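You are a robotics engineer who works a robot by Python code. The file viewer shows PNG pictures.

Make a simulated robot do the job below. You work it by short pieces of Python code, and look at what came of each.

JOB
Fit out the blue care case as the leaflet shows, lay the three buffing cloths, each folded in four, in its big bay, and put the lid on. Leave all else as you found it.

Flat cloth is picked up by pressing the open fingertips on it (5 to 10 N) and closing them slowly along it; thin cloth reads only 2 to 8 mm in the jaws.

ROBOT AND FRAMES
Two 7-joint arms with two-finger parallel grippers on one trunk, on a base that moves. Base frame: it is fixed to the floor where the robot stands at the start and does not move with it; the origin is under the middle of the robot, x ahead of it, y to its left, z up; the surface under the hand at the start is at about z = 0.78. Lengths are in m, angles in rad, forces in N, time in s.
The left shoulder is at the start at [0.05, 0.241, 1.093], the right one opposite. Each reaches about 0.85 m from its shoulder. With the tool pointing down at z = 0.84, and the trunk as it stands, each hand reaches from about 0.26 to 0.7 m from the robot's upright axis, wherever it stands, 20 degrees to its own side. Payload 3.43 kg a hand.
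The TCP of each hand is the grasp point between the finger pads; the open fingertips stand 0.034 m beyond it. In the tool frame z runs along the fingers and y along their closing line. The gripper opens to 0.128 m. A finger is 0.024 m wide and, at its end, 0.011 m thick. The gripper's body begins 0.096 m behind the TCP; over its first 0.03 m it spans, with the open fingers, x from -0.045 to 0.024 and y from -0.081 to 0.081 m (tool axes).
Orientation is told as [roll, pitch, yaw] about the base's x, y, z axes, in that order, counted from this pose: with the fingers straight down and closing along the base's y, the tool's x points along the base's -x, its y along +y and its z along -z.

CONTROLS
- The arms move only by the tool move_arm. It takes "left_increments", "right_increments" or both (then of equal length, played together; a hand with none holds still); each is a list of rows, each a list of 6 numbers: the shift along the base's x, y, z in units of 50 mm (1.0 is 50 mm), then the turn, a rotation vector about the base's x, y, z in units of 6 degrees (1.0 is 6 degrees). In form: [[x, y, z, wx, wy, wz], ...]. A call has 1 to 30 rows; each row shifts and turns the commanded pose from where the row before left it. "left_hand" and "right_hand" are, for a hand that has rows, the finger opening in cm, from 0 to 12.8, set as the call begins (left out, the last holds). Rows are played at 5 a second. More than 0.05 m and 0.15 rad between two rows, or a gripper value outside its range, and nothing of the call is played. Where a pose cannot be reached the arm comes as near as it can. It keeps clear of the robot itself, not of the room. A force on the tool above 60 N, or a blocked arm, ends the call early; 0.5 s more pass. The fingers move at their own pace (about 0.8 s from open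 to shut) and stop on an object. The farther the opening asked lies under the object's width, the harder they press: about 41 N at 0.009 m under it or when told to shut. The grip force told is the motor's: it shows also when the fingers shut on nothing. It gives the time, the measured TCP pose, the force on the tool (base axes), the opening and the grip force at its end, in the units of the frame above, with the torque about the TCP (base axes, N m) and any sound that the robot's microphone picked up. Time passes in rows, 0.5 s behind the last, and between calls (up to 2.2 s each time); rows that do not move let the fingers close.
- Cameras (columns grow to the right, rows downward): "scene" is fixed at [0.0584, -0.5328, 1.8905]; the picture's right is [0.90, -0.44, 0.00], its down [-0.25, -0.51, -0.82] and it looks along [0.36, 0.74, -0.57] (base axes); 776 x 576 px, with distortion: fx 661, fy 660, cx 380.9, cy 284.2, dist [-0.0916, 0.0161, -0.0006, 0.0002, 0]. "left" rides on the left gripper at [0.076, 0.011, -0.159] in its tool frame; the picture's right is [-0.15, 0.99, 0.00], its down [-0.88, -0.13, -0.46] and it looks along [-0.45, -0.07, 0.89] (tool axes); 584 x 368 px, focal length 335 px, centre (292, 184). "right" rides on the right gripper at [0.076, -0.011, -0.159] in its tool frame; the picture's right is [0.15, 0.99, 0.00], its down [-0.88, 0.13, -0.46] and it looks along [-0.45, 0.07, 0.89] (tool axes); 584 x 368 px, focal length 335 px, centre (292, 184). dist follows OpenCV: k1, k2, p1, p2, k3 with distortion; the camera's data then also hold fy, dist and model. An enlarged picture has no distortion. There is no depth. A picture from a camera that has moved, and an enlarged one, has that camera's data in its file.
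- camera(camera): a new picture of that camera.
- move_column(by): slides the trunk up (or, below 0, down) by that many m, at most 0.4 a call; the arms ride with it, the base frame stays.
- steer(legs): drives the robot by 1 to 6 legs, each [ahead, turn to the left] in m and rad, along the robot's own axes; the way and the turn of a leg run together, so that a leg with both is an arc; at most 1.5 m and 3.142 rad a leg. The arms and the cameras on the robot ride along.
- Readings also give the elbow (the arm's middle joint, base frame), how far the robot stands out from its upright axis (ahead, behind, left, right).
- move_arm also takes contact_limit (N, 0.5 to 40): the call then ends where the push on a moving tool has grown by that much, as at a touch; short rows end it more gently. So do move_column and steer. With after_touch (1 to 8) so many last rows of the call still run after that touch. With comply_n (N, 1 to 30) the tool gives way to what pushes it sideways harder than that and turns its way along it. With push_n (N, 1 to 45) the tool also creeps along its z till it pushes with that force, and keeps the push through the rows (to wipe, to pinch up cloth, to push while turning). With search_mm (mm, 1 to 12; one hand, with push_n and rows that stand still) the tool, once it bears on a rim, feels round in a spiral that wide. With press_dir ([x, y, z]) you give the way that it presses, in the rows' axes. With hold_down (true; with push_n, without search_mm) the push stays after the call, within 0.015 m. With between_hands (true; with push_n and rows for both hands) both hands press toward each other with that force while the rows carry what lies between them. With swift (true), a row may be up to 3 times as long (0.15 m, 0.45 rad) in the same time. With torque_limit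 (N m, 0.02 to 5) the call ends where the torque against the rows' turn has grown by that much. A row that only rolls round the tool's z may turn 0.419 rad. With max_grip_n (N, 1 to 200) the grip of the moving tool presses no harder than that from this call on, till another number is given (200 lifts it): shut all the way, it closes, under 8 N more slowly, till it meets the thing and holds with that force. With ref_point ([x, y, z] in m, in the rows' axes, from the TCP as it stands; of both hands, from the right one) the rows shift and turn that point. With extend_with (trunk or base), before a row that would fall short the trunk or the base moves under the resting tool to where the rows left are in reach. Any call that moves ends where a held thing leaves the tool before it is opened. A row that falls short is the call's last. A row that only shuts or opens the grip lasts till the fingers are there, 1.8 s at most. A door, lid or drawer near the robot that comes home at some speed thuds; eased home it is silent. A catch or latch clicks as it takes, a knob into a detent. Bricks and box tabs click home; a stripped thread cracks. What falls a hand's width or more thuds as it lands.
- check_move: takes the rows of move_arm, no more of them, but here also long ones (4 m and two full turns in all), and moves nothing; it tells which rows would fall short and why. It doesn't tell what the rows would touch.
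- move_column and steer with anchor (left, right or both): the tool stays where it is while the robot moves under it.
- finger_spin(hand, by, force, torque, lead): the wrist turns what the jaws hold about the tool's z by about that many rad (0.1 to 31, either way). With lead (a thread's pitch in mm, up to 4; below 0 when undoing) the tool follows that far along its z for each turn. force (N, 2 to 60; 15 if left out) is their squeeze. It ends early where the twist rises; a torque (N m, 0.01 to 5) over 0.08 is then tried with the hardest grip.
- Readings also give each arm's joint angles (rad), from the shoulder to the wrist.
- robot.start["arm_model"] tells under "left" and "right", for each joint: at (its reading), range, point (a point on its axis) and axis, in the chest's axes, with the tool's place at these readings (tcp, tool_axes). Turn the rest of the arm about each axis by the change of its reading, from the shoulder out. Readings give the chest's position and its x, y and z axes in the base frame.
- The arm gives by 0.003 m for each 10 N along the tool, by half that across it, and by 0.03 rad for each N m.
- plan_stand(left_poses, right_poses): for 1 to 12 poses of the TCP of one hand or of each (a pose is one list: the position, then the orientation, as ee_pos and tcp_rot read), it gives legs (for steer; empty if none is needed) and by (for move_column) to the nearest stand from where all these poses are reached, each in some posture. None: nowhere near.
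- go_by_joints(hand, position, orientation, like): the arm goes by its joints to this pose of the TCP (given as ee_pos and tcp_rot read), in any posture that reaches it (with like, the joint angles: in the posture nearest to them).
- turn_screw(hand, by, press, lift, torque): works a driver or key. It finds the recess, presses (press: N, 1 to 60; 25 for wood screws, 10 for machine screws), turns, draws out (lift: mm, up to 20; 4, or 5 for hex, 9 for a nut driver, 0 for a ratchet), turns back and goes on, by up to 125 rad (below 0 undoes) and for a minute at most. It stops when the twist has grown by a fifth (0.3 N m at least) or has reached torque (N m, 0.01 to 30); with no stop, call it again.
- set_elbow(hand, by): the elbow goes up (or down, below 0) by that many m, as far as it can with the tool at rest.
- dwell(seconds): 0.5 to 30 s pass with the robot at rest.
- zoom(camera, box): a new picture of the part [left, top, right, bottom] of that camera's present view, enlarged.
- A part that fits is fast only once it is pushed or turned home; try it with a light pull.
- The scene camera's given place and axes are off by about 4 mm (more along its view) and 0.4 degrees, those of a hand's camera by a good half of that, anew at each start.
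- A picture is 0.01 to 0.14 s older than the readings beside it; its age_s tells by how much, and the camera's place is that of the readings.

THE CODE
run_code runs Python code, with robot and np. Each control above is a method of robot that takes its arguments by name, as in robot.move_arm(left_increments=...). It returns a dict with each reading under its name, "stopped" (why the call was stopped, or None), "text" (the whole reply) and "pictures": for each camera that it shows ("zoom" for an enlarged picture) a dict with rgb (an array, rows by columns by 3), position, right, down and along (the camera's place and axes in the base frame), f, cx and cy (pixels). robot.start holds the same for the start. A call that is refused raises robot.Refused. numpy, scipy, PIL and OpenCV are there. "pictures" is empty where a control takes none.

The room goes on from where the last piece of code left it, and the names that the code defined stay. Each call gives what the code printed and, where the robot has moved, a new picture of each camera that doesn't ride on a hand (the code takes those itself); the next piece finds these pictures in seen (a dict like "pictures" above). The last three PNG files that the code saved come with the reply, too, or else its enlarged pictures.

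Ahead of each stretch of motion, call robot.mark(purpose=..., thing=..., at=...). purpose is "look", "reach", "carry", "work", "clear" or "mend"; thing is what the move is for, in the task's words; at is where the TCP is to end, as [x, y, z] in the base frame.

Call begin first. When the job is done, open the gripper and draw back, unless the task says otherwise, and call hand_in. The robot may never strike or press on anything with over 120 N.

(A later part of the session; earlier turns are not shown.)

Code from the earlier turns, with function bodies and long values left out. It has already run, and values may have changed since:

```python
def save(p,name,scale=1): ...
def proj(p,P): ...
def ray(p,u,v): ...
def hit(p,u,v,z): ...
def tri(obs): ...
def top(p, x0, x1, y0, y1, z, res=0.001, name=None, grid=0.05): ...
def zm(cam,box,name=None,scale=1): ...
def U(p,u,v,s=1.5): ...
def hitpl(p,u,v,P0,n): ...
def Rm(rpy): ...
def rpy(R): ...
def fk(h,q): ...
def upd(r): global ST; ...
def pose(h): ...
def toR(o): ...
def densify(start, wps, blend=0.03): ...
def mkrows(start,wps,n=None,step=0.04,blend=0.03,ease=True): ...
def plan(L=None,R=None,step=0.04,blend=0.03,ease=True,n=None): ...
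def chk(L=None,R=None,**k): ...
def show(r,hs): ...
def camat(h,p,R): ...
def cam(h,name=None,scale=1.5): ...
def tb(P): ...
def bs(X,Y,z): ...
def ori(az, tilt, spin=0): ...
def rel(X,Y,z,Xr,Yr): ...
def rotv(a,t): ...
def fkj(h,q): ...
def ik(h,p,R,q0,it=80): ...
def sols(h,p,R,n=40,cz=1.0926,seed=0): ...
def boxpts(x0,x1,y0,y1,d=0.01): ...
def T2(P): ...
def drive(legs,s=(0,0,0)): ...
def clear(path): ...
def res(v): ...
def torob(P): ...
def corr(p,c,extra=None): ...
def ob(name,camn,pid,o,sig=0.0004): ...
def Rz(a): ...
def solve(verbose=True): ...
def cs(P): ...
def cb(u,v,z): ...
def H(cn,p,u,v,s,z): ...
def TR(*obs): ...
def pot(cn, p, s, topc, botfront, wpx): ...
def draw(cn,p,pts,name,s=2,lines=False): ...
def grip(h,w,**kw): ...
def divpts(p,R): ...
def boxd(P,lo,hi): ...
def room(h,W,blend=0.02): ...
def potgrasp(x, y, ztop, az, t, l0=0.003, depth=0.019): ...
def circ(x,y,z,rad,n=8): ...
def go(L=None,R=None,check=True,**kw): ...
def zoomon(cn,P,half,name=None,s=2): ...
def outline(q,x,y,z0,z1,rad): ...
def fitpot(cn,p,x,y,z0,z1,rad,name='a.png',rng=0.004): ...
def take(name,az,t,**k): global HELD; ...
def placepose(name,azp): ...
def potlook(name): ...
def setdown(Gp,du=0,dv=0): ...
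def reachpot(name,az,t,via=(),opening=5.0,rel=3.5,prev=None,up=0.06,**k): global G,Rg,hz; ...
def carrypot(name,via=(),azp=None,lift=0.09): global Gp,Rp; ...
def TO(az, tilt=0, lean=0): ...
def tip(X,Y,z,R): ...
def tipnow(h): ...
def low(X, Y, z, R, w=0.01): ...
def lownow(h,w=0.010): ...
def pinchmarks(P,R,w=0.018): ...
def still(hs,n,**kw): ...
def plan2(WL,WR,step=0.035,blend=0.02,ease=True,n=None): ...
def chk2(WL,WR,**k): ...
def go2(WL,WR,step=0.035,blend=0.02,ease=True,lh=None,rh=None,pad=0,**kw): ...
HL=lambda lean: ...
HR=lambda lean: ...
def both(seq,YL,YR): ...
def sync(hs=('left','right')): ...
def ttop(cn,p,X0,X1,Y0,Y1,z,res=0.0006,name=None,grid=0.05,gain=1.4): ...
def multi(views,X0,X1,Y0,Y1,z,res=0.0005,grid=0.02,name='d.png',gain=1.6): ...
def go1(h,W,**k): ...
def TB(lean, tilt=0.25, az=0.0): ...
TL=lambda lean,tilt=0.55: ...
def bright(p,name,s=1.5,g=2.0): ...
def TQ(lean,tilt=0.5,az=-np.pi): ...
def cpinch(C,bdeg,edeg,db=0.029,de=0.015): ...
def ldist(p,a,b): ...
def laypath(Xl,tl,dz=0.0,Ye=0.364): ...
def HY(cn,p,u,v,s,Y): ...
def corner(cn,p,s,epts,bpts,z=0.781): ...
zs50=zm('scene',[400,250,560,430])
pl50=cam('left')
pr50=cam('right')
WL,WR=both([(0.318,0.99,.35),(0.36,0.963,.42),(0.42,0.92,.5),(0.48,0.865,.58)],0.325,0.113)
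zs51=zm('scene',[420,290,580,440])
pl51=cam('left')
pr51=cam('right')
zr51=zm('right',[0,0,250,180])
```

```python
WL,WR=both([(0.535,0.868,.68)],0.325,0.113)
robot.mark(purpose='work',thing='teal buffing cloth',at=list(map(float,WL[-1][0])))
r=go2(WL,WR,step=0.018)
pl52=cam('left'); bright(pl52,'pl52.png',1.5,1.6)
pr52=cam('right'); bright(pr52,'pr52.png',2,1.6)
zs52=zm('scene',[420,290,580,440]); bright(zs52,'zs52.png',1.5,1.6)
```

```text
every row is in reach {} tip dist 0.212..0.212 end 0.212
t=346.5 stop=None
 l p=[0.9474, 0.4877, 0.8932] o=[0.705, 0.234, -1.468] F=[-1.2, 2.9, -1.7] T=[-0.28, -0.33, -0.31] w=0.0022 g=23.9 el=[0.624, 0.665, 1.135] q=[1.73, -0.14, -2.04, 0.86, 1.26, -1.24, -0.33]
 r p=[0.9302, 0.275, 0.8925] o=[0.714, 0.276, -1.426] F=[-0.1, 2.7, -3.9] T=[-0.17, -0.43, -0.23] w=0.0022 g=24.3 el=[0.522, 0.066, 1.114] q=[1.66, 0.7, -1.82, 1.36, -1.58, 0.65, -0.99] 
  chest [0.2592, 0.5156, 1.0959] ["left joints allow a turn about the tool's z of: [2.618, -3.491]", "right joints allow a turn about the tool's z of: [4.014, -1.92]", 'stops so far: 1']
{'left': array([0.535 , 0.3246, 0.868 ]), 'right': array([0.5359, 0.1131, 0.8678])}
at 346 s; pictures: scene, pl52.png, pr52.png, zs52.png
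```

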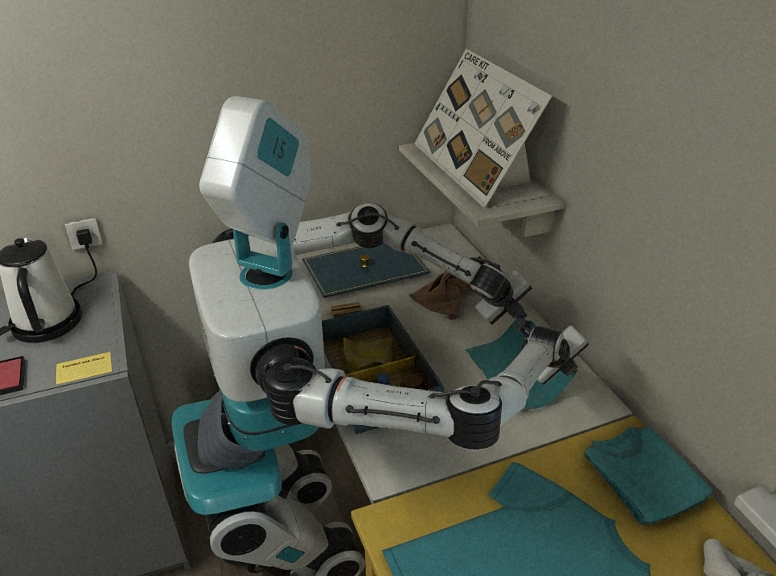

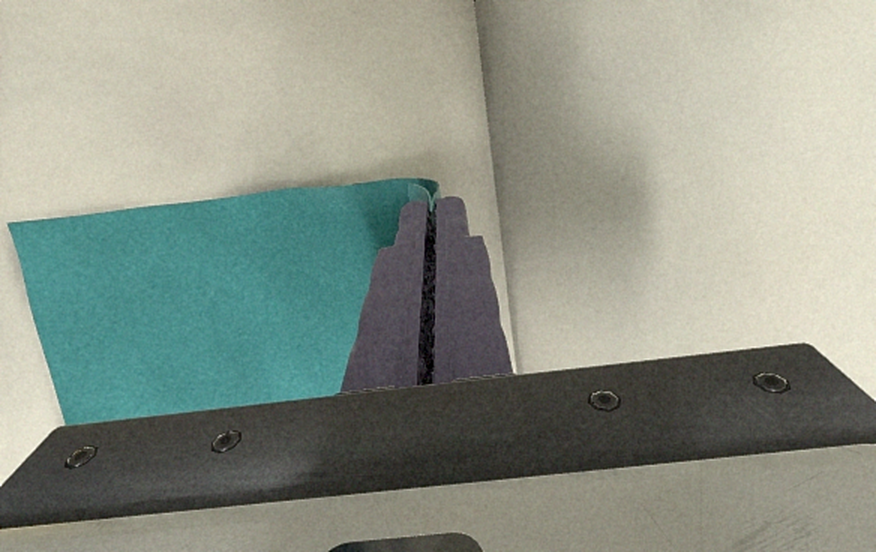

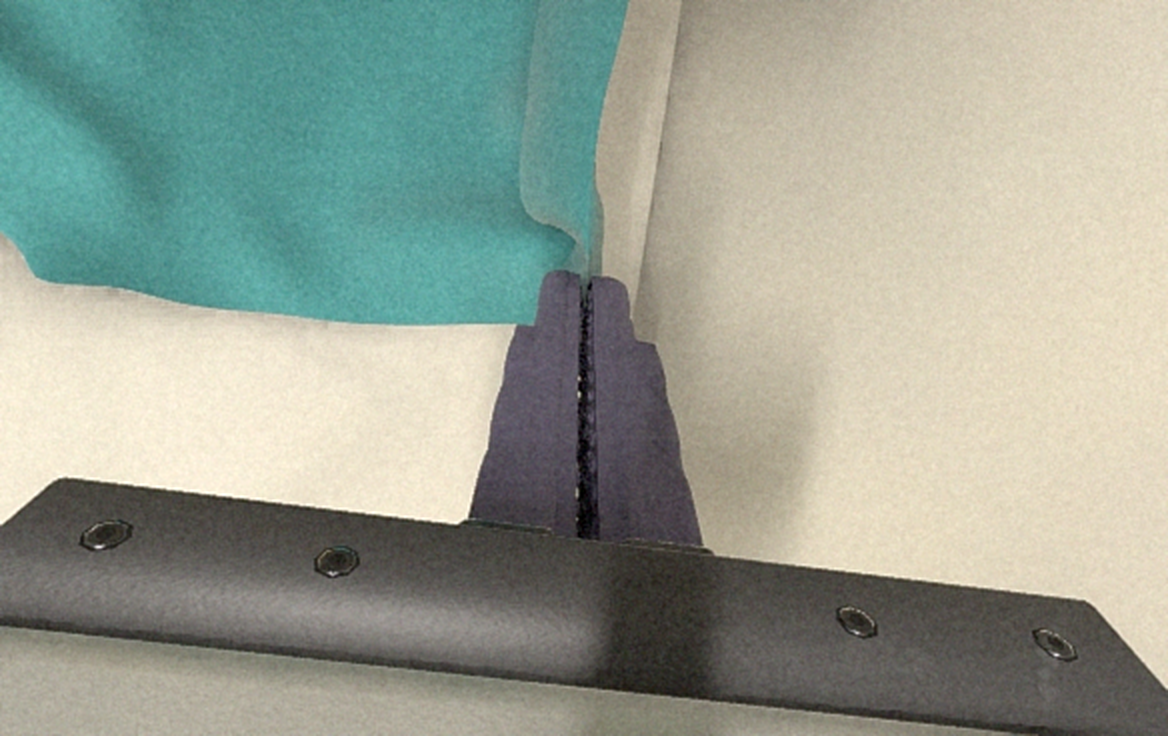

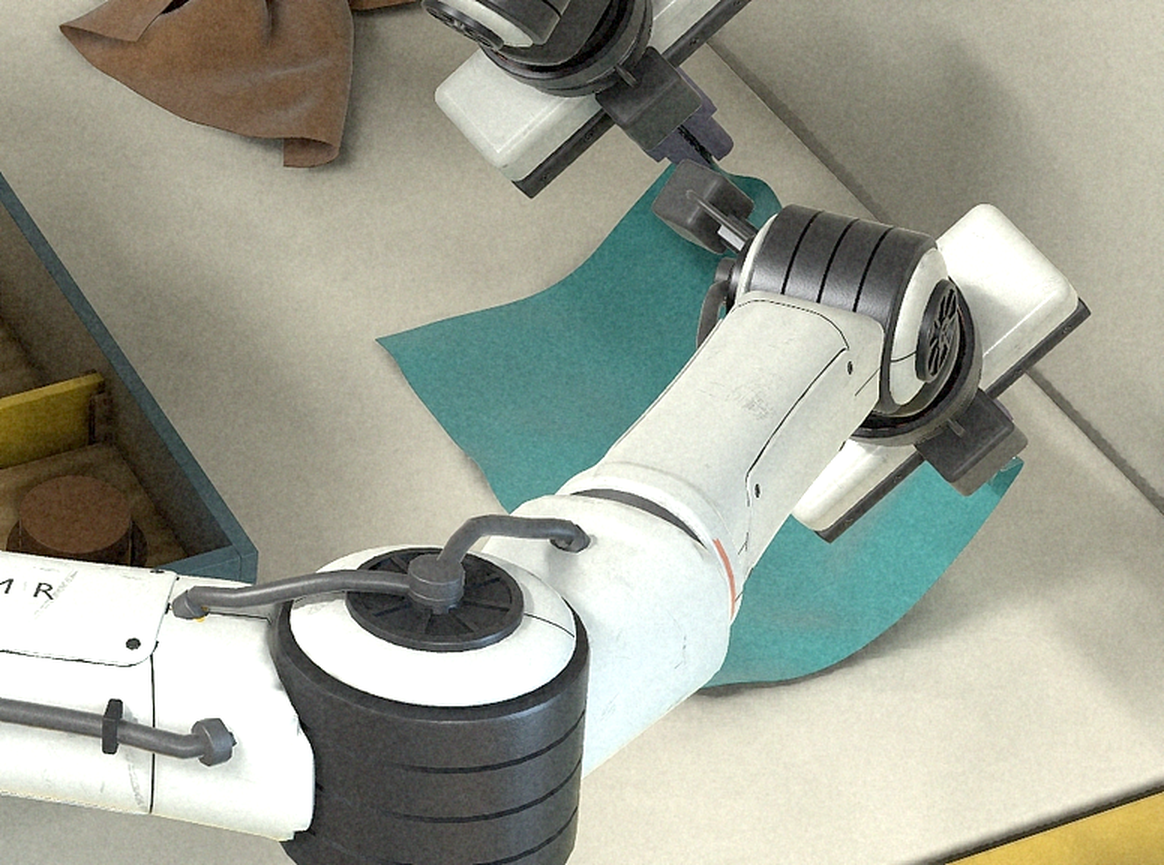

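```python
zr52=zm('right',[0,60,140,180]); bright(zr52,'zr52.png',2,1.2)
for (u,v) in [(0,235),(20,255),(37,278),(120,288),(200,308),(340,323)]: print('r',np.round(tb(H('right',pr52,u,v,2,0.783)),4))
for (u,v) in [(9,223),(63,420),(200,200)]: print('l',np.round(tb(H('left',pl52,u,v,1.5,0.781)),4))
for (u,v) in [(376,340),(450,437),(503,512)]: print('s',np.round(tb(H('scene',zs52,u,v,1.5,0.781)),4))
```

```text
r [0.4035 0.1127 0.783 ]
r [0.4077 0.108  0.783 ]
r [0.4116 0.1022 0.783 ]
r [0.4306 0.1016 0.783 ]
r [0.452  0.0977 0.783 ]
r [0.4975 0.0964 0.783 ]
l [0.3958 0.35   0.781 ]
l [0.3951 0.2679 0.781 ]
l [0.4655 0.3502 0.781 ]
s [0.3925 0.3484 0.781 ]
s [0.3924 0.2783 0.781 ]
s [0.3906 0.2278 0.781 ]
at 346 s; pictures: zr52.png
```

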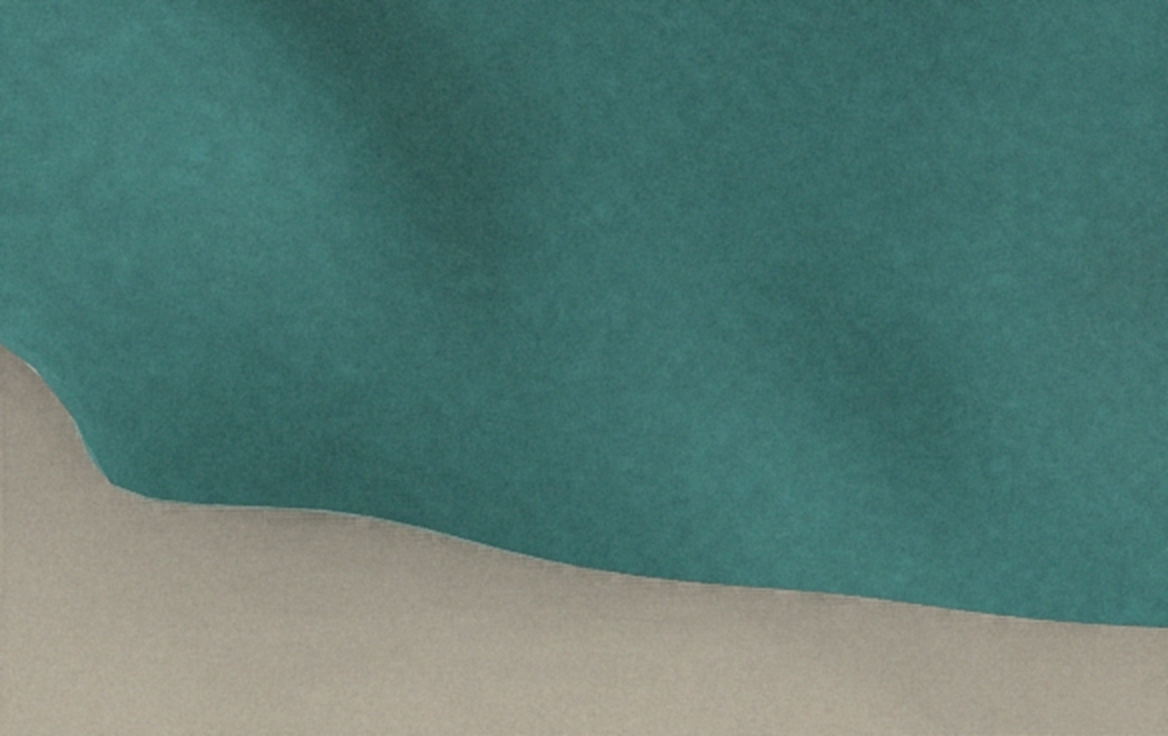

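```python
WL,WR=both([(0.508,0.866,.55),(0.472,0.845,.40),(0.448,0.822,.27),(0.440,0.810,.22)],0.328,0.116)
robot.mark(purpose='work',thing='teal buffing cloth',at=list(map(float,WL[-1][0])))
r=go2(WL,WR,step=0.018)
zs53=zm('scene',[440,300,580,440]); bright(zs53,'zs53.png',1.5,1.6)
pl53=cam('left'); bright(pl53,'pl53.png',2,1.6)
pr53=cam('right'); bright(pr53,'pr53.png',2,1.6)
```

```text
every row is in reach {} tip dist 0.212..0.212 end 0.212
t=348.7 stop=None
 l p=[0.8657, 0.4973, 0.8421] o=[0.23, 0.29, -1.594] F=[-0.9, 2.1, 1.1] T=[-0.26, -0.15, 0.16] w=0.0022 g=23.7 el=[0.626, 0.665, 1.114] q=[1.65, -0.14, -1.92, 0.78, 1.53, -1.48, -0.61]
 r p=[0.8491, 0.285, 0.8414] o=[0.232, 0.349, -1.581] F=[1.4, 0.4, -1.6] T=[-0.15, 0.17, 0.2] w=0.002 g=23.5 el=[0.529, 0.074, 1.11] q=[1.64, 0.67, -1.82, 1.3, -1.26, 1.01, -1.06] 
  chest [0.2591, 0.5156, 1.0963] ["left joints allow a turn about the tool's z of: [2.269, -3.491]", "right joints allow a turn about the tool's z of: [4.363, -1.92]", 'stops so far: 1']
{'left': array([0.4394, 0.327 , 0.8104]), 'right': array([0.4411, 0.116 , 0.8103])}
at 349 s; pictures: scene, zs53.png, pl53.png, pr53.png
```

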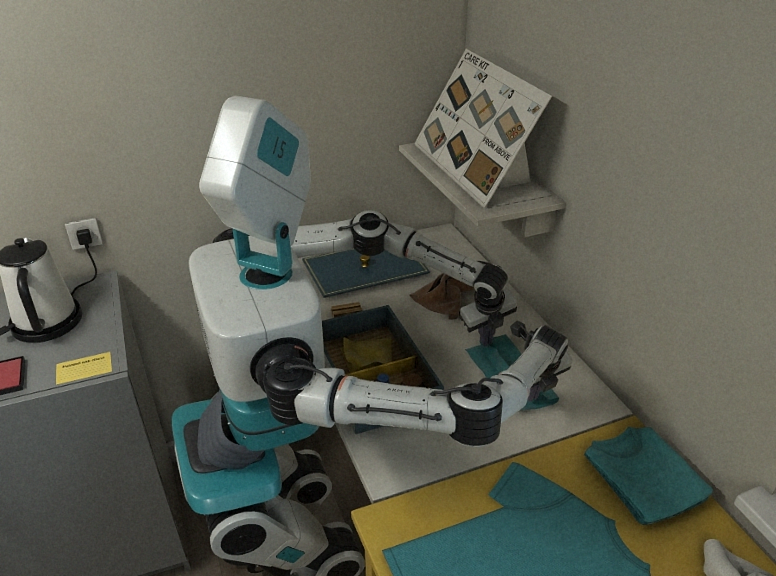

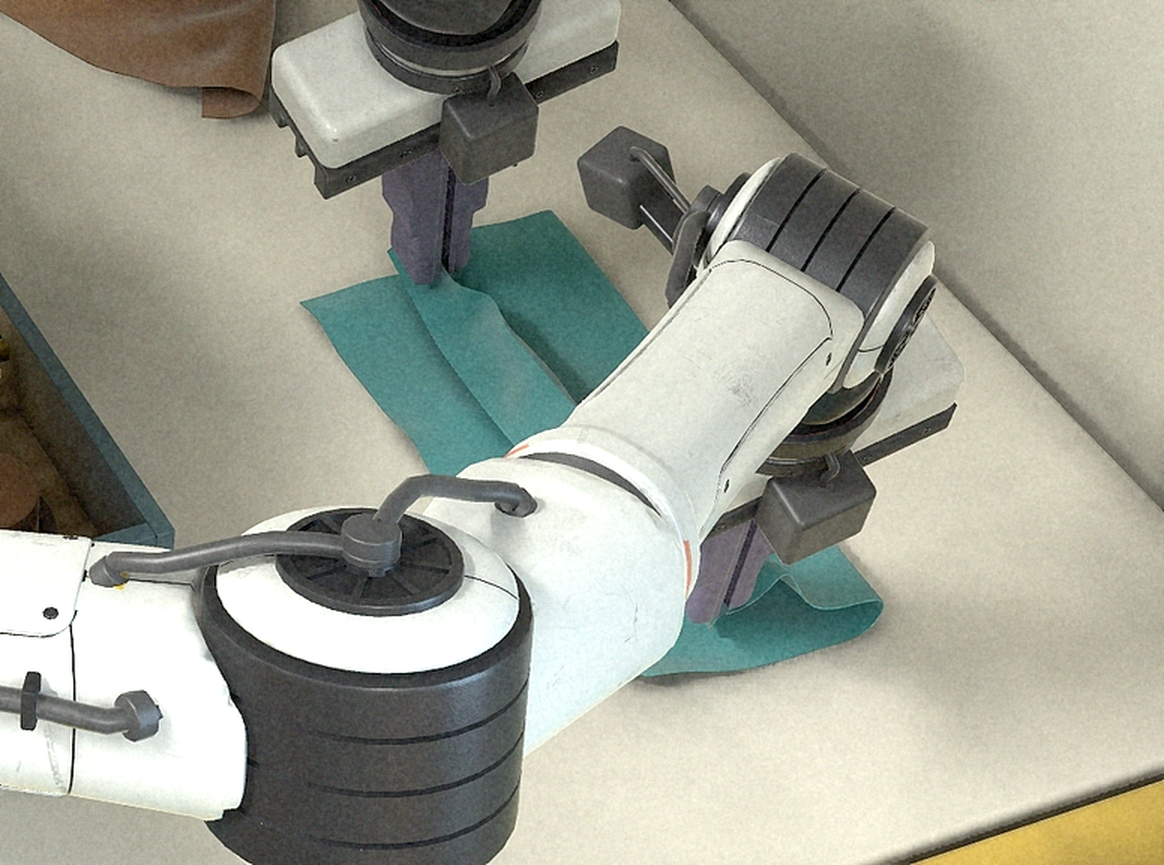

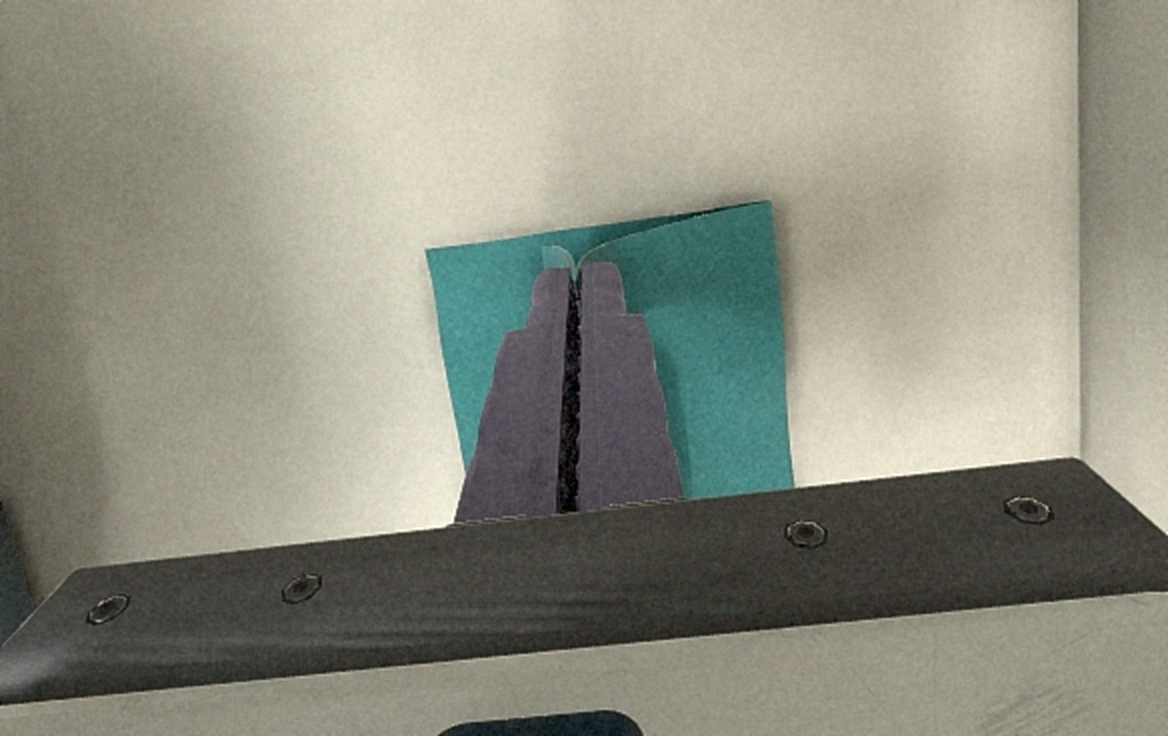

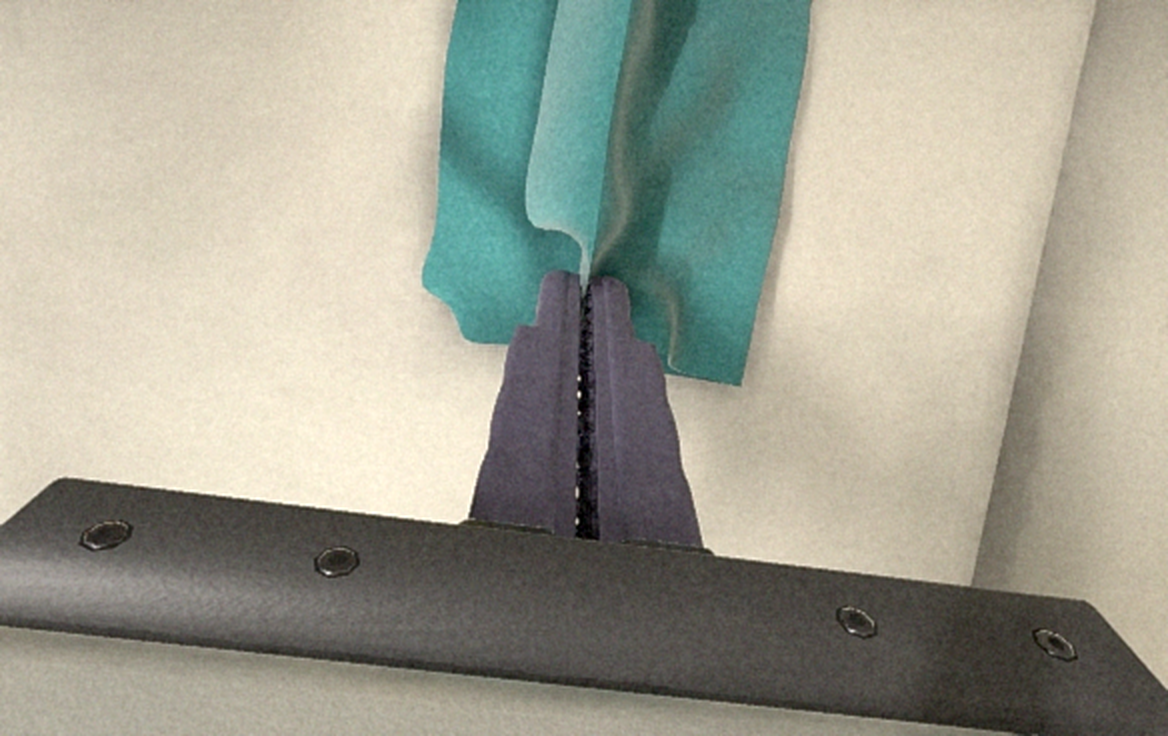

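```python
print('crease L',np.round(tb(H('left',pl53,771,201,2,0.789)),4),np.round(tb(H('left',pl53,793,485,2,0.789)),4),'free',np.round(tb(H('left',pl53,426,249,2,0.781)),4),np.round(tb(H('left',pl53,463,470,2,0.781)),4))
print('crease R',np.round(tb(H('right',pr53,741,385,2,0.789)),4),np.round(tb(H('right',pr53,811,0,2,0.789)),4),'free',np.round(tb(H('right',pr53,423,285,2,0.781)),4),np.round(tb(H('right',pr53,468,341,2,0.781)),4),np.round(tb(H('right',pr53,456,0,2,0.781)),4))
zr53=zm('right',[190,100,290,190]); bright(zr53,'zr53.png',2,1.3)
```

```text
crease L [0.5155 0.3503 0.789 ] [0.5142 0.2442 0.789 ] free [0.3942 0.3503 0.781 ] [0.3934 0.2719 0.781 ]
crease R [0.5136 0.0968 0.789 ] [0.5158 0.2349 0.789 ] free [0.3954 0.1178 0.781 ] [0.4122 0.101  0.781 ] [0.3958 0.2082 0.781 ]
at 349 s; pictures: zr53.png
```

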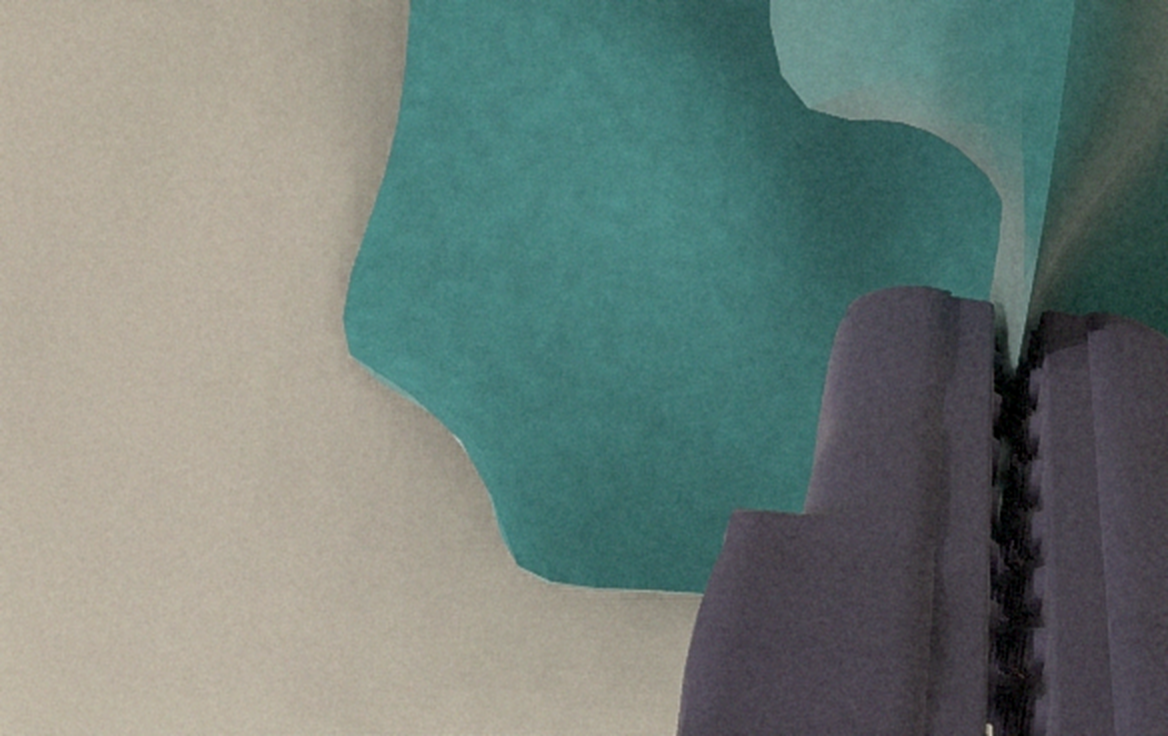

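```python
WL,WR=both([(0.432,0.812,.22)],0.328,0.116)
robot.mark(purpose='clear',thing='teal buffing cloth',at=list(map(float,WL[-1][0])))
r=go2(WL,WR,step=0.003,lh=5.0,rh=5.0,pad=1)
zs54=zm('scene',[440,300,580,440]); bright(zs54,'zs54.png',1.5,1.6)
pl54=cam('left'); bright(pl54,'pl54.png',2,1.6)
pr54=cam('right'); bright(pr54,'pr54.png',2,1.6)
```

```text
every row is in reach {} tip dist 0.212..0.212 end 0.212
t=349.9 stop=None
 l p=[0.858, 0.4986, 0.8442] o=[0.234, 0.29, -1.593] F=[-2.2, 1.7, 0.1] T=[-0.08, -0.19, -0.15] w=0.0498 g=0.2 el=[0.628, 0.673, 1.119] q=[1.67, -0.12, -1.92, 0.86, 1.53, -1.48, -0.57]
 r p=[0.841, 0.2856, 0.8436] o=[0.234, 0.349, -1.581] F=[1.3, 1.2, -1.6] T=[-0.19, 0.26, 0.11] w=0.0498 g=0.1 el=[0.524, 0.068, 1.112] q=[1.66, 0.69, -1.83, 1.35, -1.28, 1.0, -1.03] 
  chest [0.259, 0.5156, 1.0963] ["left joints allow a turn about the tool's z of: [2.443, -3.491]", "right joints allow a turn about the tool's z of: [4.363, -1.92]", 'stops so far: 1']
{'left': array([0.4318, 0.3276, 0.8125]), 'right': array([0.4331, 0.1159, 0.8125])}
at 350 s; pictures: scene, zs54.png, pl54.png, pr54.png
```

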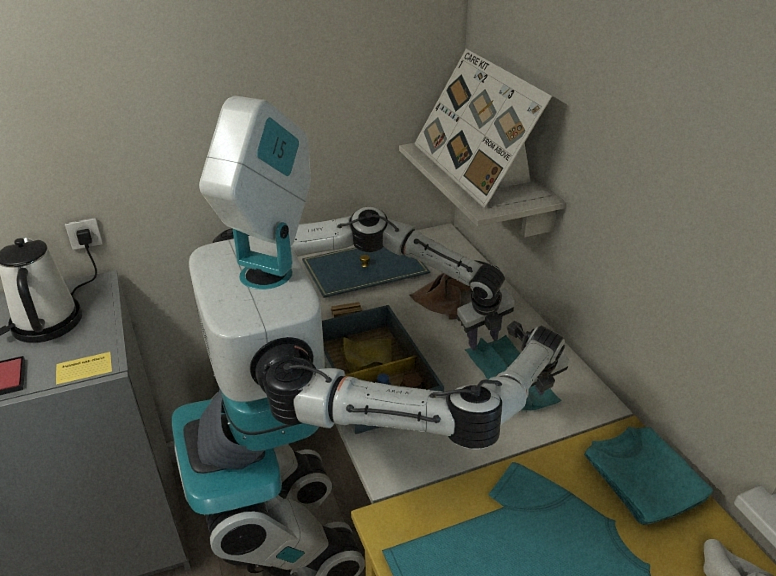

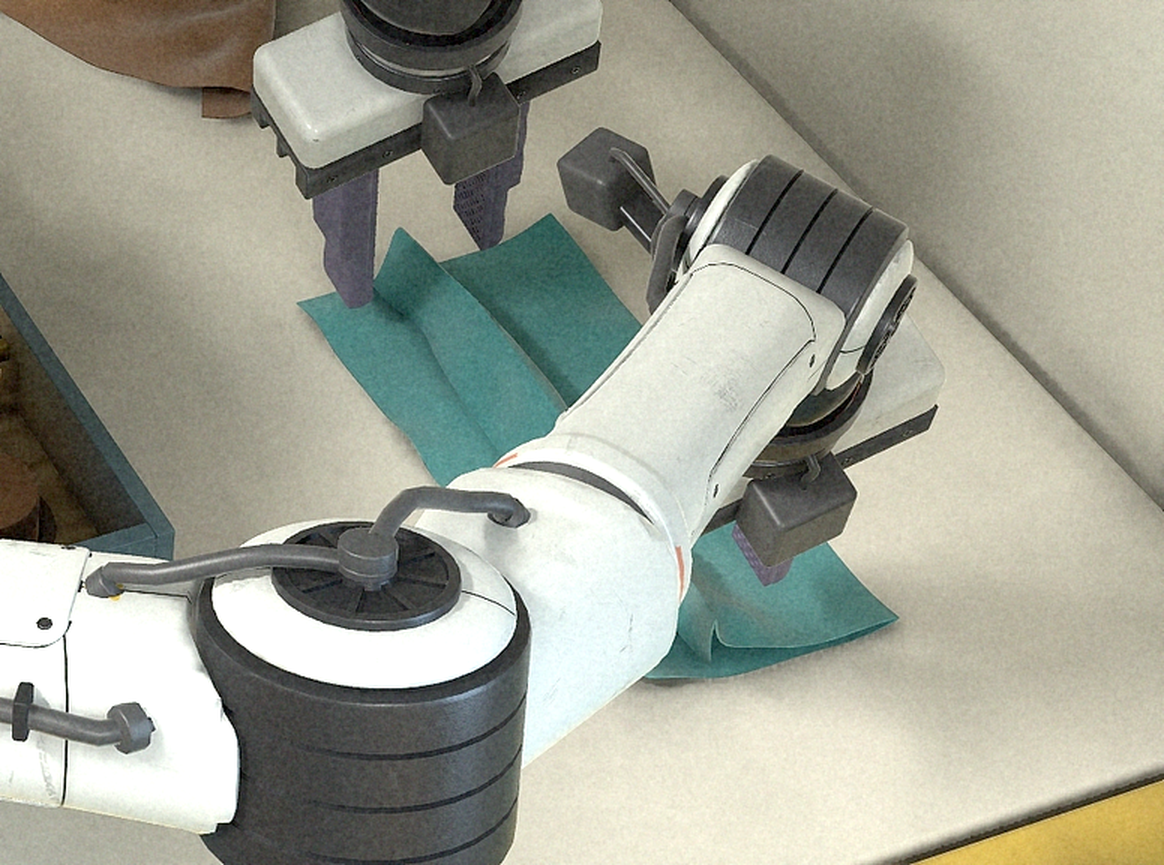

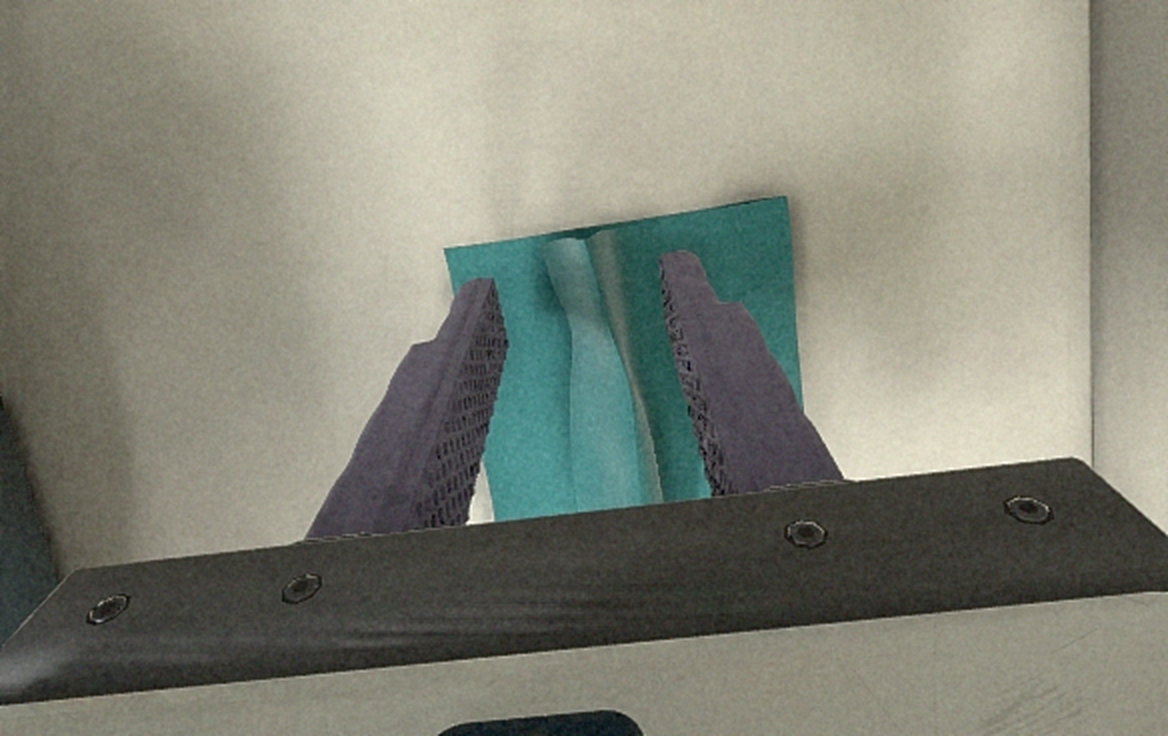

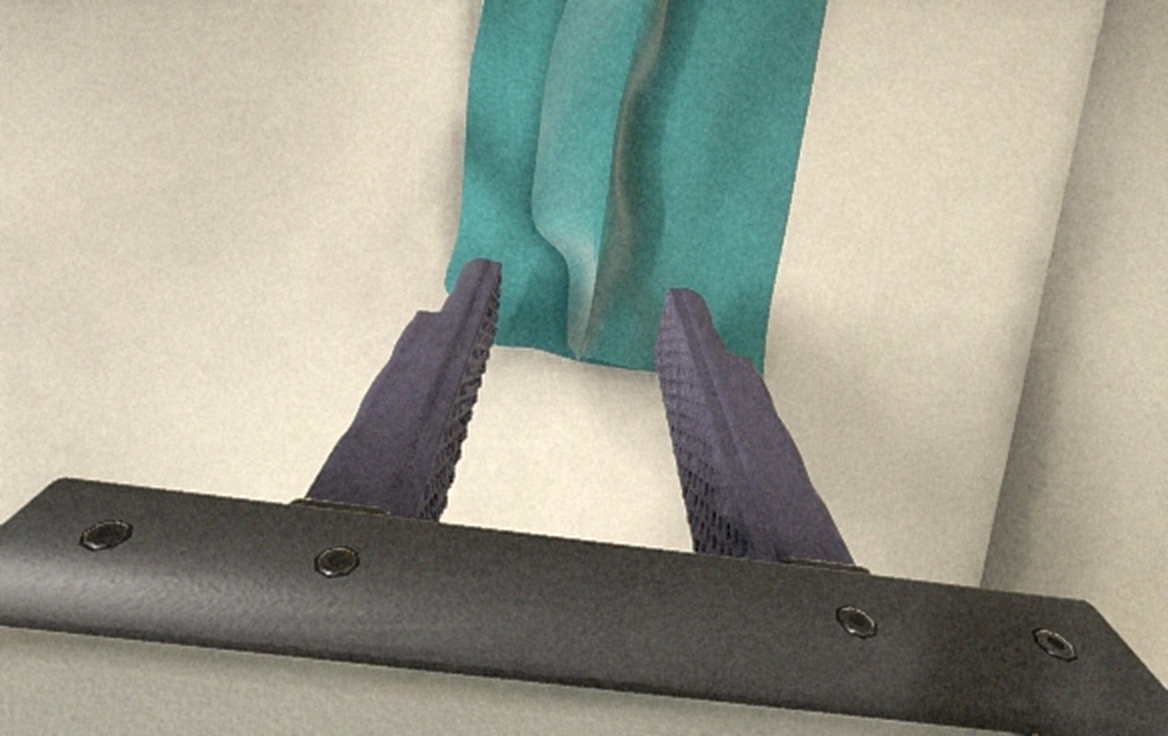

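```python
Lpark=[tip(0.42,0.33,0.86,HL(0.27)),tip(0.40,0.50,0.92,TO(-1.0,0.1,0.5)),tip(0.43,0.70,0.90,TO(-0.4,0.55,0.05))]
print(room('left',Lpark),chk(L=Lpark))
for tl in (0.08,0.14,0.2):
    Wp=[tip(0.43,0.13,0.86,HR(0.2)),tip(0.455,0.22,0.85,TB(0,tl,0)),tip(0.465,0.224,0.779,TB(0,tl,0))]
    print(tl,chk(L=Lpark,R=Wp))
Wp=[tip(0.465,0.224,0.84,TB(0,0.14,0))]
Wc=[tip(0.45,0.23,0.95,TB(0,0.14,0)),tip(0.22,0.48,1.0,TB(0.1,0.1,0))]
import math
def rowsfor(h,W):
    p,R=pose(h); out=[]
    from scipy.spatial.transform import Rotation as Rot
    for q,Q in W:
        out.append([*map(float,(q-p)/0.05),*map(float,Rot.from_matrix(Q@R.T).as_rotvec()/np.radians(6))]); p,R=q,Q
    return out
WR_=Wp+Wc+laypath(0.15,0.08,0.005)
WL_=Lpark+[Lpark[-1]]*(len(WR_)-len(Lpark))
print(robot.check_move(left_increments=rowsfor('left',WL_),right_increments=rowsfor('right',WR_))['text'])
```

```text
{'shelf': 0.031} every row is in reach
0.08 every row is in reach
0.14 every row is in reach
0.2 every row is in reach
right hand would fall short: row 3, 4, 5 (row 3: the arm would meet the robot's body; short by 0.029 m and 0.017 rad; another posture of the arm reaches the last pose; with extend_with the robot looks for a place from which the rows are in reach)
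at 350 s; pictures: scene
```

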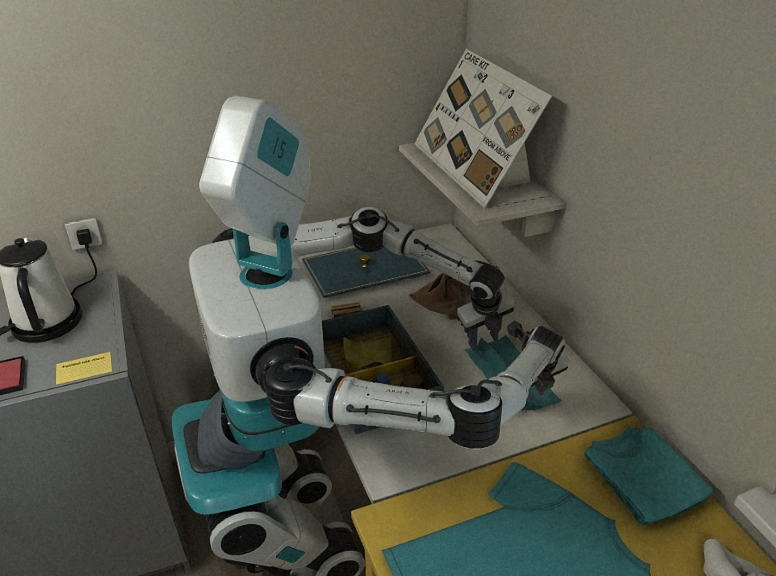

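```python
for le in (0.5,0.65):
  for tl in (0.1,0.0):
    WR_=Wp+[tip(0.45,0.23,0.95,TB(0,0.14,0)),tip(0.27,0.45,0.985,TB(le*0.8,tl,0))]+[tip(0.15,Y,z,TB(l_,tl,0)) for Y,z,l_ in [(0.555,0.975,le),(0.565,0.935,le),(0.52,0.90,le),(0.445,0.866,0.58),(0.378,0.845,0.5),(0.364,0.82,0.42)]]
    WL_=Lpark+[Lpark[-1]]*(len(WR_)-len(Lpark))
    print(le,tl,robot.check_move(left_increments=rowsfor('left',WL_),right_increments=rowsfor('right',WR_))['text'][:140])
WRc=[tip(0.42,0.10,0.85,HR(0.2)),tip(0.37,0.015,0.915,HR(0.12))]
for tl in (0.2,0.24,0.28):
    print(tl,chk(L=[tip(0.42,0.312,0.85,HL(0.27)),tip(0.43,0.26,0.858,TO(-0.8,0.0,0.33)),tip(0.455,0.224,0.835,TB(0,tl,0)),tip(0.465,0.224,0.779,TB(0,tl,0))],R=WRc)[:100])
```

```text
0.5 0.1 every row is in reach
0.5 0.0 every row is in reach
0.65 0.1 every row is in reach
0.65 0.0 every row is in reach
0.2 left hand would fall short: row 17, 18 (row 17: the arm would meet the robot's body; short by 0.03 m
0.24 left hand would fall short: row 18 (row 18: the arm would meet the robot's body; short by 0.021 m an
0.28 every row is in reach
at 350 s; pictures: scene
```

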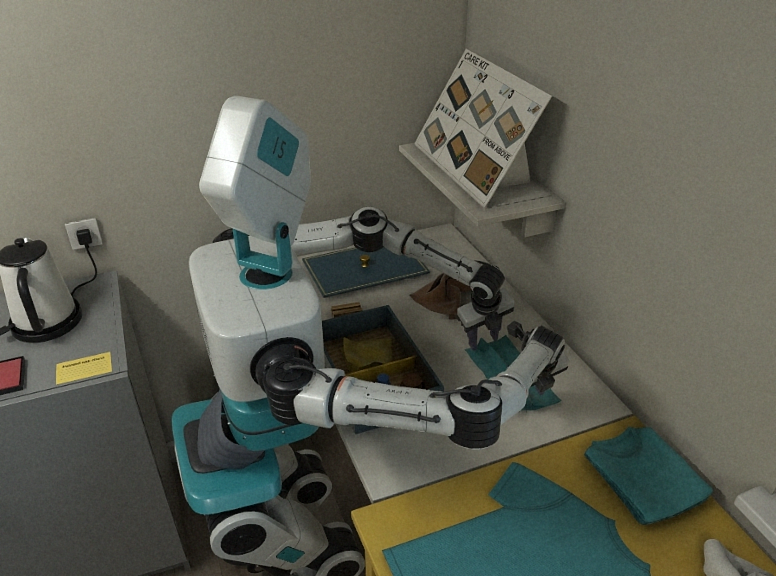

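```python
RP=TB(0,0.09,0)
Wp=[tip(0.428,0.118,0.85,HR(0.2)),tip(0.445,0.18,0.865,TO(-0.75,-0.1,0.15)),tip(0.463,0.2238,0.835,RP)]
Lpark=[tip(0.418,0.33,0.86,HL(0.28)),tip(0.39,0.50,0.92,TO(-1.0,0.1,0.5)),tip(0.425,0.69,0.90,TO(-0.4,0.55,0.05))]
print(chk(L=Lpark,R=Wp),room('left',Lpark))
robot.mark(purpose='reach',thing='teal buffing cloth',at=list(map(float,Wp[-1][0])))
r=go(L=Lpark,R=Wp,rh=5.4,lh=3.8)
pr55=cam('right'); bright(pr55,'pr55.png',2,1.6)
pl55=cam('left'); bright(pl55,'pl55.png',2,1.8)
zs55=zm('scene',[455,320,575,425]); bright(zs55,'zs55.png',1.5,1.6)
```

```text
every row is in reach {'shelf': 0.036}
t=353.6 stop=None
 l p=[0.873, 0.8779, 0.9278] o=[0.028, -0.593, -0.503] F=[-1.9, 2.0, -1.1] T=[-0.2, -0.44, 0.08] w=0.0375 g=0.1 el=[0.468, 1.028, 1.12] q=[1.82, 1.24, -1.8, 1.55, 1.7, -0.98, -0.13]
 r p=[0.886, 0.4016, 0.8689] o=[-0.003, -0.089, -0.089] F=[0.2, -0.5, -0.2] T=[0.07, -0.06, -0.05] w=0.0538 g=0.0 el=[0.599, 0.265, 1.119] q=[1.66, 0.0, -1.8, 0.65, -1.39, 1.44, -2.5] 
  chest [0.2591, 0.5155, 1.0957] ["left joints allow a turn about the tool's z of: [2.793, -3.142]", "right joints allow a turn about the tool's z of: [5.585, -0.524]", 'stops so far: 1']
at 354 s; pictures: scene, pr55.png, pl55.png, zs55.png
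```

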